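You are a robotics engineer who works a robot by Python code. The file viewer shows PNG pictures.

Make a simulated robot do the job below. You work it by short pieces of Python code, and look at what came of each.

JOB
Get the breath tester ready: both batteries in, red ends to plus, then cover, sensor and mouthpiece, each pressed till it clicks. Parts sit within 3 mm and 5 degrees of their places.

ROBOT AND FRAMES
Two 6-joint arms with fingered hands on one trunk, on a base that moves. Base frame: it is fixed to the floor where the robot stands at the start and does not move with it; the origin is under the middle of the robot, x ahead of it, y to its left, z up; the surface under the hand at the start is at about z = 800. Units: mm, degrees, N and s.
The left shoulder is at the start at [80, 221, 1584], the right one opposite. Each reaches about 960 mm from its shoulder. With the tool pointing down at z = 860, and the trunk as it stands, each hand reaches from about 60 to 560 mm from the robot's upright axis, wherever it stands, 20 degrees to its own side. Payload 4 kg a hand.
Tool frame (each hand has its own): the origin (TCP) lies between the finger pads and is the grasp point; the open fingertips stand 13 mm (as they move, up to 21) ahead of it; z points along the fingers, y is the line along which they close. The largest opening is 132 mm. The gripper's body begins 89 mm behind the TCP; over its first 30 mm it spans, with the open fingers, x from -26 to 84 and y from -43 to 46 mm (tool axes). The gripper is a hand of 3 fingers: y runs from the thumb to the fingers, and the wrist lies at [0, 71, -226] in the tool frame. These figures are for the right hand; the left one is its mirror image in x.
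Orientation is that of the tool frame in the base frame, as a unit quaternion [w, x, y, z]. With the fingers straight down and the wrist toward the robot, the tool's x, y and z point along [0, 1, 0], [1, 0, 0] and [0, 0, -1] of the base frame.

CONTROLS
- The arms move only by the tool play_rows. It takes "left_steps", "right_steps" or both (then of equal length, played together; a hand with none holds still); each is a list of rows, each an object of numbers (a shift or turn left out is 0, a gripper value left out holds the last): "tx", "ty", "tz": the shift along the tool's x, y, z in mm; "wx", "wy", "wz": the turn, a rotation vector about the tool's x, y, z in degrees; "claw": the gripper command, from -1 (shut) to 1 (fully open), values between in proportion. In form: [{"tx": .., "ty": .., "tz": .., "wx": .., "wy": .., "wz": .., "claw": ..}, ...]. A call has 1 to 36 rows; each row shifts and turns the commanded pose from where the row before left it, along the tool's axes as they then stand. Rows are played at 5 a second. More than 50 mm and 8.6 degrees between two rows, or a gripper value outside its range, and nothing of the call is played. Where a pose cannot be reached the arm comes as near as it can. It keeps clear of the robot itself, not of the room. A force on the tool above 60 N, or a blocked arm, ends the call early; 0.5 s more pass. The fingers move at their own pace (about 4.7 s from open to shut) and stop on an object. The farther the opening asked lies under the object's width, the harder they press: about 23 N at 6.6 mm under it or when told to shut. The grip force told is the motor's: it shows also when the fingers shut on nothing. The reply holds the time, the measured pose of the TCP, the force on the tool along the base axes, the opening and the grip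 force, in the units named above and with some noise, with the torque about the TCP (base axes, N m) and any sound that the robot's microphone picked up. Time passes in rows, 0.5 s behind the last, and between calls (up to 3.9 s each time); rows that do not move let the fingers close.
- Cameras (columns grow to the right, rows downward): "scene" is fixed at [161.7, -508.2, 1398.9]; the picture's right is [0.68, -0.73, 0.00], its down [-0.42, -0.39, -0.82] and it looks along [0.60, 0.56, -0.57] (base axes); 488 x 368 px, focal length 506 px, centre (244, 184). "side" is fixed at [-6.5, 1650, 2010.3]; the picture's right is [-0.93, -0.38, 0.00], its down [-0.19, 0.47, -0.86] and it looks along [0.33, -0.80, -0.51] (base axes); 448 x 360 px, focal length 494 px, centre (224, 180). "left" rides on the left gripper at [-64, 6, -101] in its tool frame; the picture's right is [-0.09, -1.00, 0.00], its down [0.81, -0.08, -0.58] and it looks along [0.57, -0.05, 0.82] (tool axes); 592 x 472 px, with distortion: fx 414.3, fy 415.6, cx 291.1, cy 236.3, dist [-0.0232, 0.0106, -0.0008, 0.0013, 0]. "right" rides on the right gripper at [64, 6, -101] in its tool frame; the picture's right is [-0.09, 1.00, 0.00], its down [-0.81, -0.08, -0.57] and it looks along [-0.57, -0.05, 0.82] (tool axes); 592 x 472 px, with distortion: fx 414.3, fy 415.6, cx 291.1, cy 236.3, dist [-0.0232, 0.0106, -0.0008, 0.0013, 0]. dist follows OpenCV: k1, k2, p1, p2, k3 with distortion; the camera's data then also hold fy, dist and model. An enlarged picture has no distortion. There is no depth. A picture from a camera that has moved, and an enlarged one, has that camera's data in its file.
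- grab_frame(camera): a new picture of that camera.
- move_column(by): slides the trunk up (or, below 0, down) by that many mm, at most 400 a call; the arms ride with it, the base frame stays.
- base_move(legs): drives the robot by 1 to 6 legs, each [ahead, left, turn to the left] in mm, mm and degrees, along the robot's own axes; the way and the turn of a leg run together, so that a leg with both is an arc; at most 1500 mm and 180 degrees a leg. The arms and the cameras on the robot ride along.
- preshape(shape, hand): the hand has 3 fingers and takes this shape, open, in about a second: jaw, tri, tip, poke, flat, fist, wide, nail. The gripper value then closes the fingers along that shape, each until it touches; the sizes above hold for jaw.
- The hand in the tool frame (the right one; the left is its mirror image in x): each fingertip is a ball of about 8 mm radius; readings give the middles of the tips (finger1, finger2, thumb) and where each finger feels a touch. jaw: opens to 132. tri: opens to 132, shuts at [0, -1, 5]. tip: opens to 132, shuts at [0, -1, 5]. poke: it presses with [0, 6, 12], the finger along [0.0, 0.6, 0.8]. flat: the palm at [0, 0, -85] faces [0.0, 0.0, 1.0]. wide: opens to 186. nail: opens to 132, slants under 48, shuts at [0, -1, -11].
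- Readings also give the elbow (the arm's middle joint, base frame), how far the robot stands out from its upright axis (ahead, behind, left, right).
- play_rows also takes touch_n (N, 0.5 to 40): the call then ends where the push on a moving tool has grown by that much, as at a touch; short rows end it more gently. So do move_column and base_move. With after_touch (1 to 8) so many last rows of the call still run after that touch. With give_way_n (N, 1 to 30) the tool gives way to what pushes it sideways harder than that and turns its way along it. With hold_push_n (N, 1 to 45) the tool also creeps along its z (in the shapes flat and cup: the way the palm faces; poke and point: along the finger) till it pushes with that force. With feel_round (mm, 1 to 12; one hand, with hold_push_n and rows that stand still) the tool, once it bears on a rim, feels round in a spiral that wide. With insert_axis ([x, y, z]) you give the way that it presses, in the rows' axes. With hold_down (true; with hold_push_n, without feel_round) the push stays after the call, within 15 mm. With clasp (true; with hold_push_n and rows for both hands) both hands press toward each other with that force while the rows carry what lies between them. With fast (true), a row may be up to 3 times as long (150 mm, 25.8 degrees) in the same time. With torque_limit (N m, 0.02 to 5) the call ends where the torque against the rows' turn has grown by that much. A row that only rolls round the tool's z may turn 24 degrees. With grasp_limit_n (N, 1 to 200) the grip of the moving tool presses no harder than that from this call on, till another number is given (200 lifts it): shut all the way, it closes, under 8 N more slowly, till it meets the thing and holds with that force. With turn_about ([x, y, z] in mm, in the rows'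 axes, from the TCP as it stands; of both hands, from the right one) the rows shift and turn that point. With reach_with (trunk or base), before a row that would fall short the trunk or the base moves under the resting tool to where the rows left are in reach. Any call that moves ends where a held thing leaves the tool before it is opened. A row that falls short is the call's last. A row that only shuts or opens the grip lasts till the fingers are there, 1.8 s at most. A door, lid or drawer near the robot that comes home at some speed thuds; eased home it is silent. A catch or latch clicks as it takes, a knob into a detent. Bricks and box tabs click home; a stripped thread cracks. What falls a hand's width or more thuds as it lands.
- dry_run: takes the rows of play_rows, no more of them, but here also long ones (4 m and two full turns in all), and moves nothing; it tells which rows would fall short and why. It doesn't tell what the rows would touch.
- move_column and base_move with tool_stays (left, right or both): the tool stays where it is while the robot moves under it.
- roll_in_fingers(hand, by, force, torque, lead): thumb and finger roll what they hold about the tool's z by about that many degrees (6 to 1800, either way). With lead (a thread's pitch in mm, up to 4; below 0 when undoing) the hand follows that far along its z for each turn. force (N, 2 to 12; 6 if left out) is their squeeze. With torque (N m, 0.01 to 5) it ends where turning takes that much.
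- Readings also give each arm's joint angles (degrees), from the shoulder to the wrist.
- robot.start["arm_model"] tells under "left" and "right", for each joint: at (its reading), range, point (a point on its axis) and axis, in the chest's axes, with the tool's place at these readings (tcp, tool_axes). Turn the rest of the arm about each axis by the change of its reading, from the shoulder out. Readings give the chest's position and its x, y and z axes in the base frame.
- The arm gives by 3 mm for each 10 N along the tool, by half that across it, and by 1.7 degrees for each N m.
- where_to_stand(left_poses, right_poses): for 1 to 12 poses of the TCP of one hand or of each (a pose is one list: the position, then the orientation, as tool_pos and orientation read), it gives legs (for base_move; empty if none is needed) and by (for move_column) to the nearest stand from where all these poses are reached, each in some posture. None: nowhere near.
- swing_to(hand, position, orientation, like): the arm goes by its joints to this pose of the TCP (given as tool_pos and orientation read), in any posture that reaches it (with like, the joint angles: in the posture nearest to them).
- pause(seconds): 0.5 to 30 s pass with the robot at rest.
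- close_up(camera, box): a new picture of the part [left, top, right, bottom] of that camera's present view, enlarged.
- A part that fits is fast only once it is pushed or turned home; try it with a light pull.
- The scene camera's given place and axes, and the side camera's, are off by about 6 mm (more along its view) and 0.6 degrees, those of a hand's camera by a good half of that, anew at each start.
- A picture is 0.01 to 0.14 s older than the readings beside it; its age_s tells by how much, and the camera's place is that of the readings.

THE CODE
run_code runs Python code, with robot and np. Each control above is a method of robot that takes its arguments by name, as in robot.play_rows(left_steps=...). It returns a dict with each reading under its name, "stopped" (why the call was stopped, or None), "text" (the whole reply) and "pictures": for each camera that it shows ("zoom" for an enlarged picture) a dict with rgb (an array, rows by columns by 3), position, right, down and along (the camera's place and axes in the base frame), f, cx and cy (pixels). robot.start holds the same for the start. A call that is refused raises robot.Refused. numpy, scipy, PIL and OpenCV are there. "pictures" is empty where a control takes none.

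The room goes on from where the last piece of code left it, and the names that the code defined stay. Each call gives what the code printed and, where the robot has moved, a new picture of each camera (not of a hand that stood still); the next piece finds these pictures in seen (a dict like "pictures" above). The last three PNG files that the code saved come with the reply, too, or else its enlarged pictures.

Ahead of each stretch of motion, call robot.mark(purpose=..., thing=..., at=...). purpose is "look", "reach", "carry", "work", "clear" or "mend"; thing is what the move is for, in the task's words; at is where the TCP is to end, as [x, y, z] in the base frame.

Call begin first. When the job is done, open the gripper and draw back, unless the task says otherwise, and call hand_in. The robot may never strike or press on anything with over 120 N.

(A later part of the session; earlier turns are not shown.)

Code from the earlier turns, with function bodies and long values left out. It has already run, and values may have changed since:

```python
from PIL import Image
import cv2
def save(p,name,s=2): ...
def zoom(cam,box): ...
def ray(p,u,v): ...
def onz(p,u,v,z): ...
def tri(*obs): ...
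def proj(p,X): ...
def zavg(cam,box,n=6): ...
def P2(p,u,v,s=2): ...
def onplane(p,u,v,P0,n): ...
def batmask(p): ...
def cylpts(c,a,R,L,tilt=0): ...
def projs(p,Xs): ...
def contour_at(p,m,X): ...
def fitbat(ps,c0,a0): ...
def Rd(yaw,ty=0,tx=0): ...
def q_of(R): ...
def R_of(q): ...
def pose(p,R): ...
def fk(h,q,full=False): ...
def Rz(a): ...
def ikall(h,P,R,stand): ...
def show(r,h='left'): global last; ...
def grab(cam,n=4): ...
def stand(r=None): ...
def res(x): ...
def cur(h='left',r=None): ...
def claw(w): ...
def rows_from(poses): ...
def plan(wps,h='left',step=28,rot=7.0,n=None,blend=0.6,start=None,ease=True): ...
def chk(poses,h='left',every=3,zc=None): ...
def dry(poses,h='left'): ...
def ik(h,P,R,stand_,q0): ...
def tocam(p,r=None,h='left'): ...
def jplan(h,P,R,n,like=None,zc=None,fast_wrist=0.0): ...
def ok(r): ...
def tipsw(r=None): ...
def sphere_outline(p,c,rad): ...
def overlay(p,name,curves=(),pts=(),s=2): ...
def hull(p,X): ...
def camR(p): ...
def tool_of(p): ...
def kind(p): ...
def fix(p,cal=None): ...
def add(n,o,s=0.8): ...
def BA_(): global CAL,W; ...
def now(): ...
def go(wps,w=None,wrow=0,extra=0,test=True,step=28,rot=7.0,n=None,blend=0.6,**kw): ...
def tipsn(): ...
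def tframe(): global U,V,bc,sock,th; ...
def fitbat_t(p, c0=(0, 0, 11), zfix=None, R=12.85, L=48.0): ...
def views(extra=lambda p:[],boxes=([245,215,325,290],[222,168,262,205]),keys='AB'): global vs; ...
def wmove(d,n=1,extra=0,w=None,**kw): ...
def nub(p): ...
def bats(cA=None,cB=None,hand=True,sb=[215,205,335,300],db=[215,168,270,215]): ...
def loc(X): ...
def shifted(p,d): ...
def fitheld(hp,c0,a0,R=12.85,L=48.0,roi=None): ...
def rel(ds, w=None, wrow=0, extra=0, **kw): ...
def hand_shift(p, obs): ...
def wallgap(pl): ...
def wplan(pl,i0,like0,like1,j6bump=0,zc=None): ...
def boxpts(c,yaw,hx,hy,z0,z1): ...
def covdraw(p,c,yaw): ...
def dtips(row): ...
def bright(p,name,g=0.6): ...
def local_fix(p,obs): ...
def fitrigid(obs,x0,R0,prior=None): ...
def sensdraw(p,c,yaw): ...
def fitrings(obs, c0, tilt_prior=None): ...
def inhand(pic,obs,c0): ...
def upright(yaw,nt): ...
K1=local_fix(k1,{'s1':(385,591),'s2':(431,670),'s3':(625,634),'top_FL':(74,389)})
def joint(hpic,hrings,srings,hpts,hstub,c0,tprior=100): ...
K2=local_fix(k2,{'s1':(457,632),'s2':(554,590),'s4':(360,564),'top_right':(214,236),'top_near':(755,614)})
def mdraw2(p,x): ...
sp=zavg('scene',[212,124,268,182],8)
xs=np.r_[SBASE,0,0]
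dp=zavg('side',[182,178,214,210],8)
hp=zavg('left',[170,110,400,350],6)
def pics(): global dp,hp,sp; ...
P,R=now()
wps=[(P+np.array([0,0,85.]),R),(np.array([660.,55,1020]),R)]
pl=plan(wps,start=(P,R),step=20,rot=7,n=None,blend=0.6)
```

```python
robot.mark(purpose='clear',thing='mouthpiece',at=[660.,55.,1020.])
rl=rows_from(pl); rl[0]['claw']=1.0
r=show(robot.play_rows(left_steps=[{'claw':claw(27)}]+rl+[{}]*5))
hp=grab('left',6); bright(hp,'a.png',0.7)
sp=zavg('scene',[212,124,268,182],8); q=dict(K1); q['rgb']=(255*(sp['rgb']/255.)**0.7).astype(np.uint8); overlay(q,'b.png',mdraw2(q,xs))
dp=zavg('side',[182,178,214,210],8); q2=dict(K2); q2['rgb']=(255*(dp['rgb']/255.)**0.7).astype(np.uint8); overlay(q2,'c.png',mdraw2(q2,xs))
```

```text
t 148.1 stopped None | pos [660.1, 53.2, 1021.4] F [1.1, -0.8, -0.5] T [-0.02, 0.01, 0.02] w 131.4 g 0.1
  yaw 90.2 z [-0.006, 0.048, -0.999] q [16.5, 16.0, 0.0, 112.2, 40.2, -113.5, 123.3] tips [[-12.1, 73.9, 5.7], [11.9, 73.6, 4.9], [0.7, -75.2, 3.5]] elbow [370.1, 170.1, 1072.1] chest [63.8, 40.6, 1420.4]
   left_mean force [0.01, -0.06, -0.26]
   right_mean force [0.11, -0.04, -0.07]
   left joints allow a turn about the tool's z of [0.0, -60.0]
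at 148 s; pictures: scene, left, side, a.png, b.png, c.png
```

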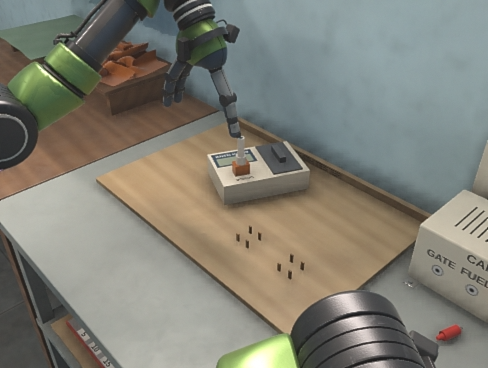

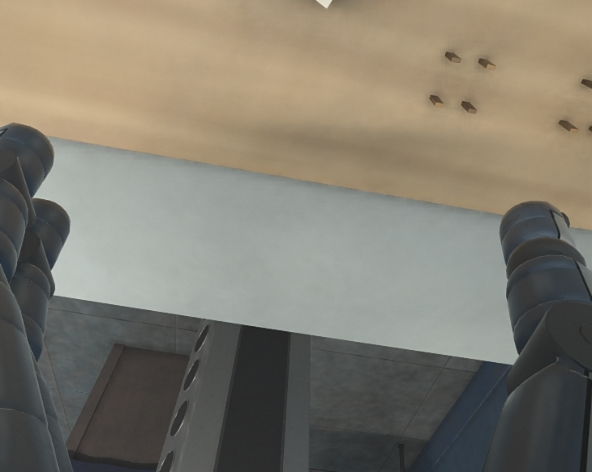

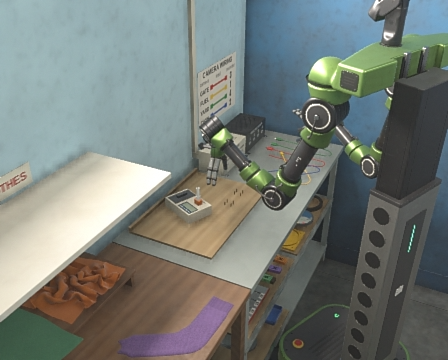

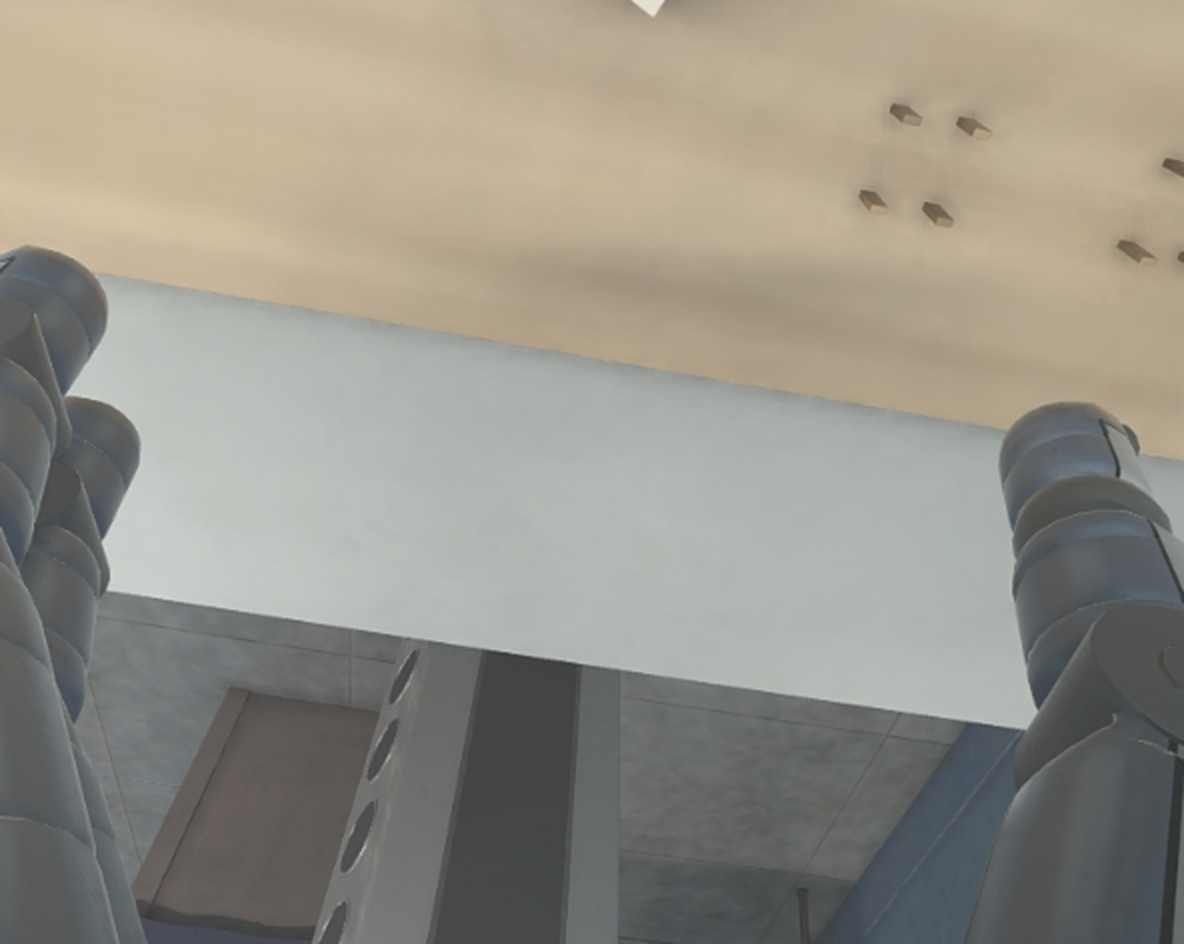

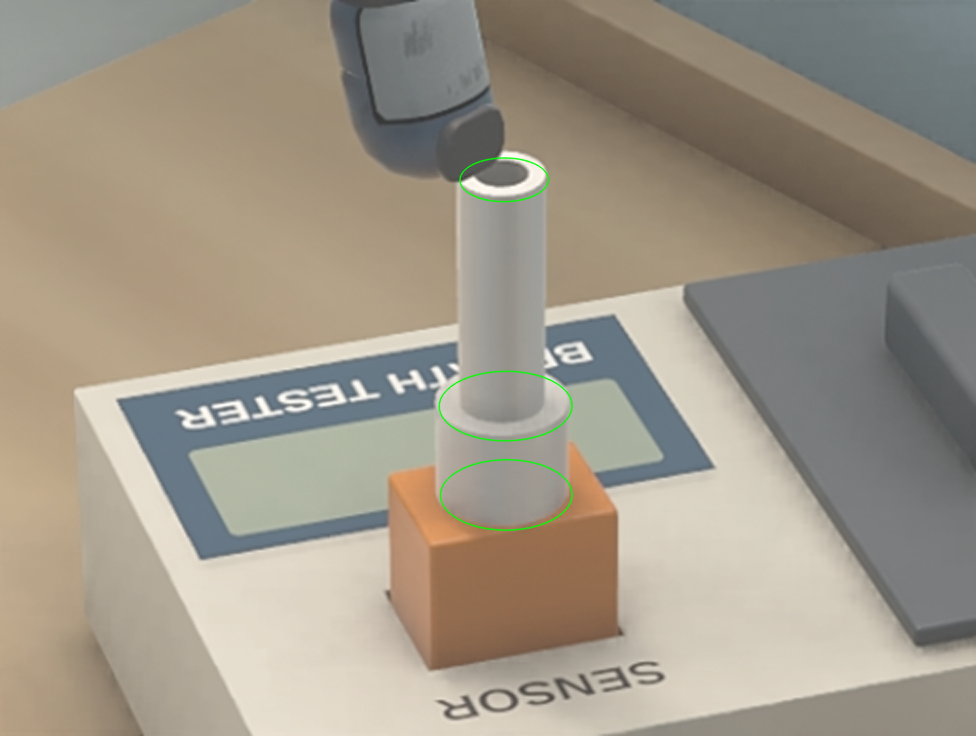

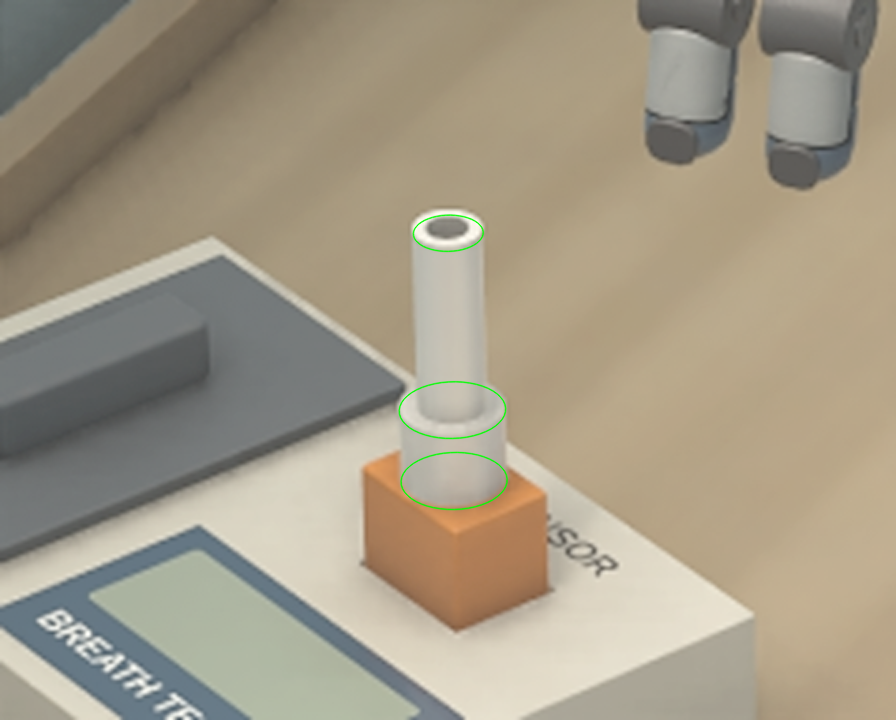

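```python
for cam,nm in (('scene','a.png'),('side','b.png')):
    a=robot.start['pictures'][cam]['rgb']; b=grab(cam,4)['rgb']
    Image.fromarray(cv2.resize(np.hstack([a,b]),None,fx=1.8,fy=1.8,interpolation=cv2.INTER_CUBIC)).save(nm)
bright(zavg('scene',[195,120,325,215],6),'c.png',0.8)
```

```text
at 148 s; pictures: a.png, b.png, c.png
```

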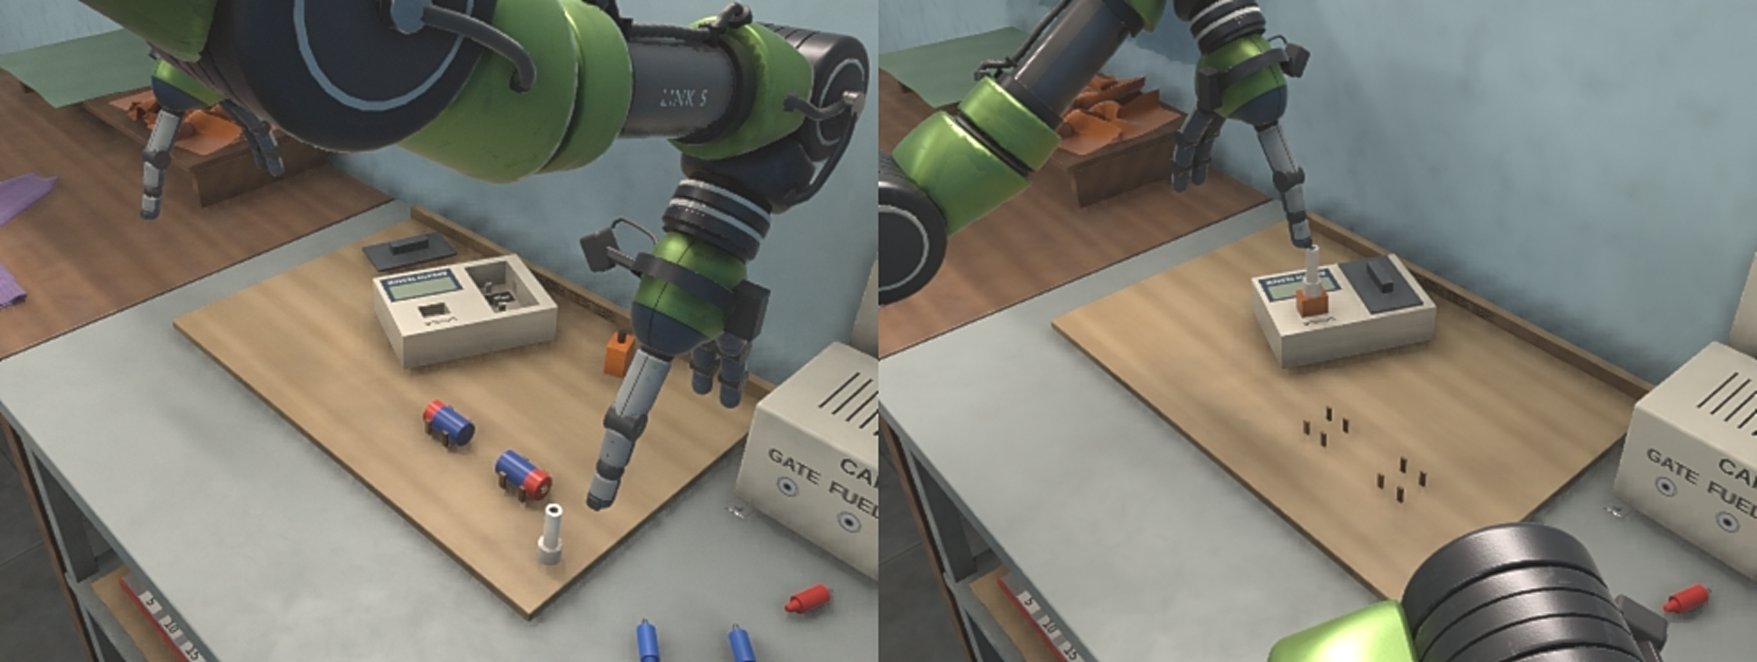

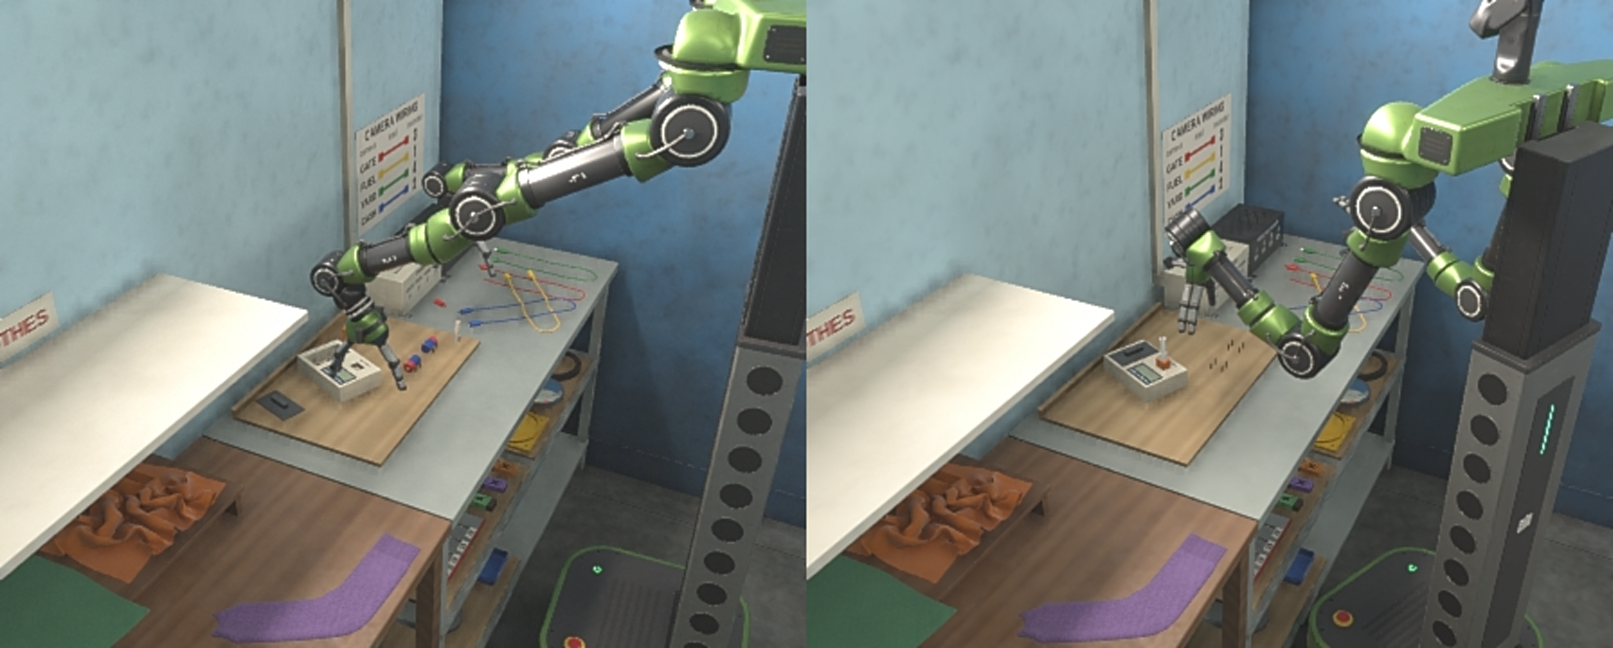

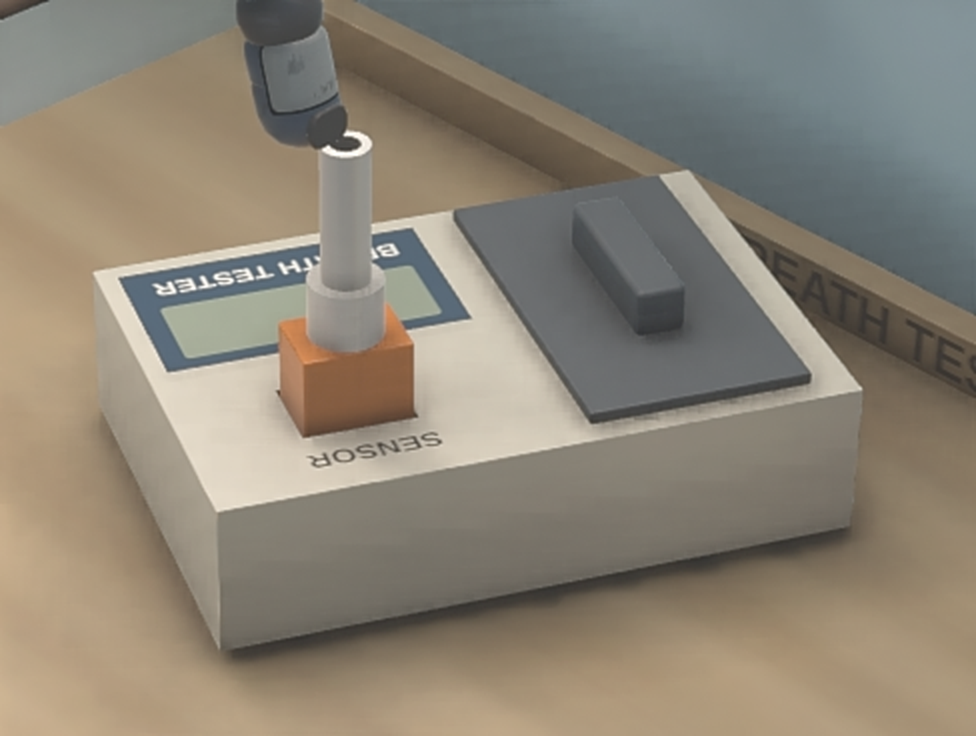

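Request:
hand_in()

```text
Handed in.
```

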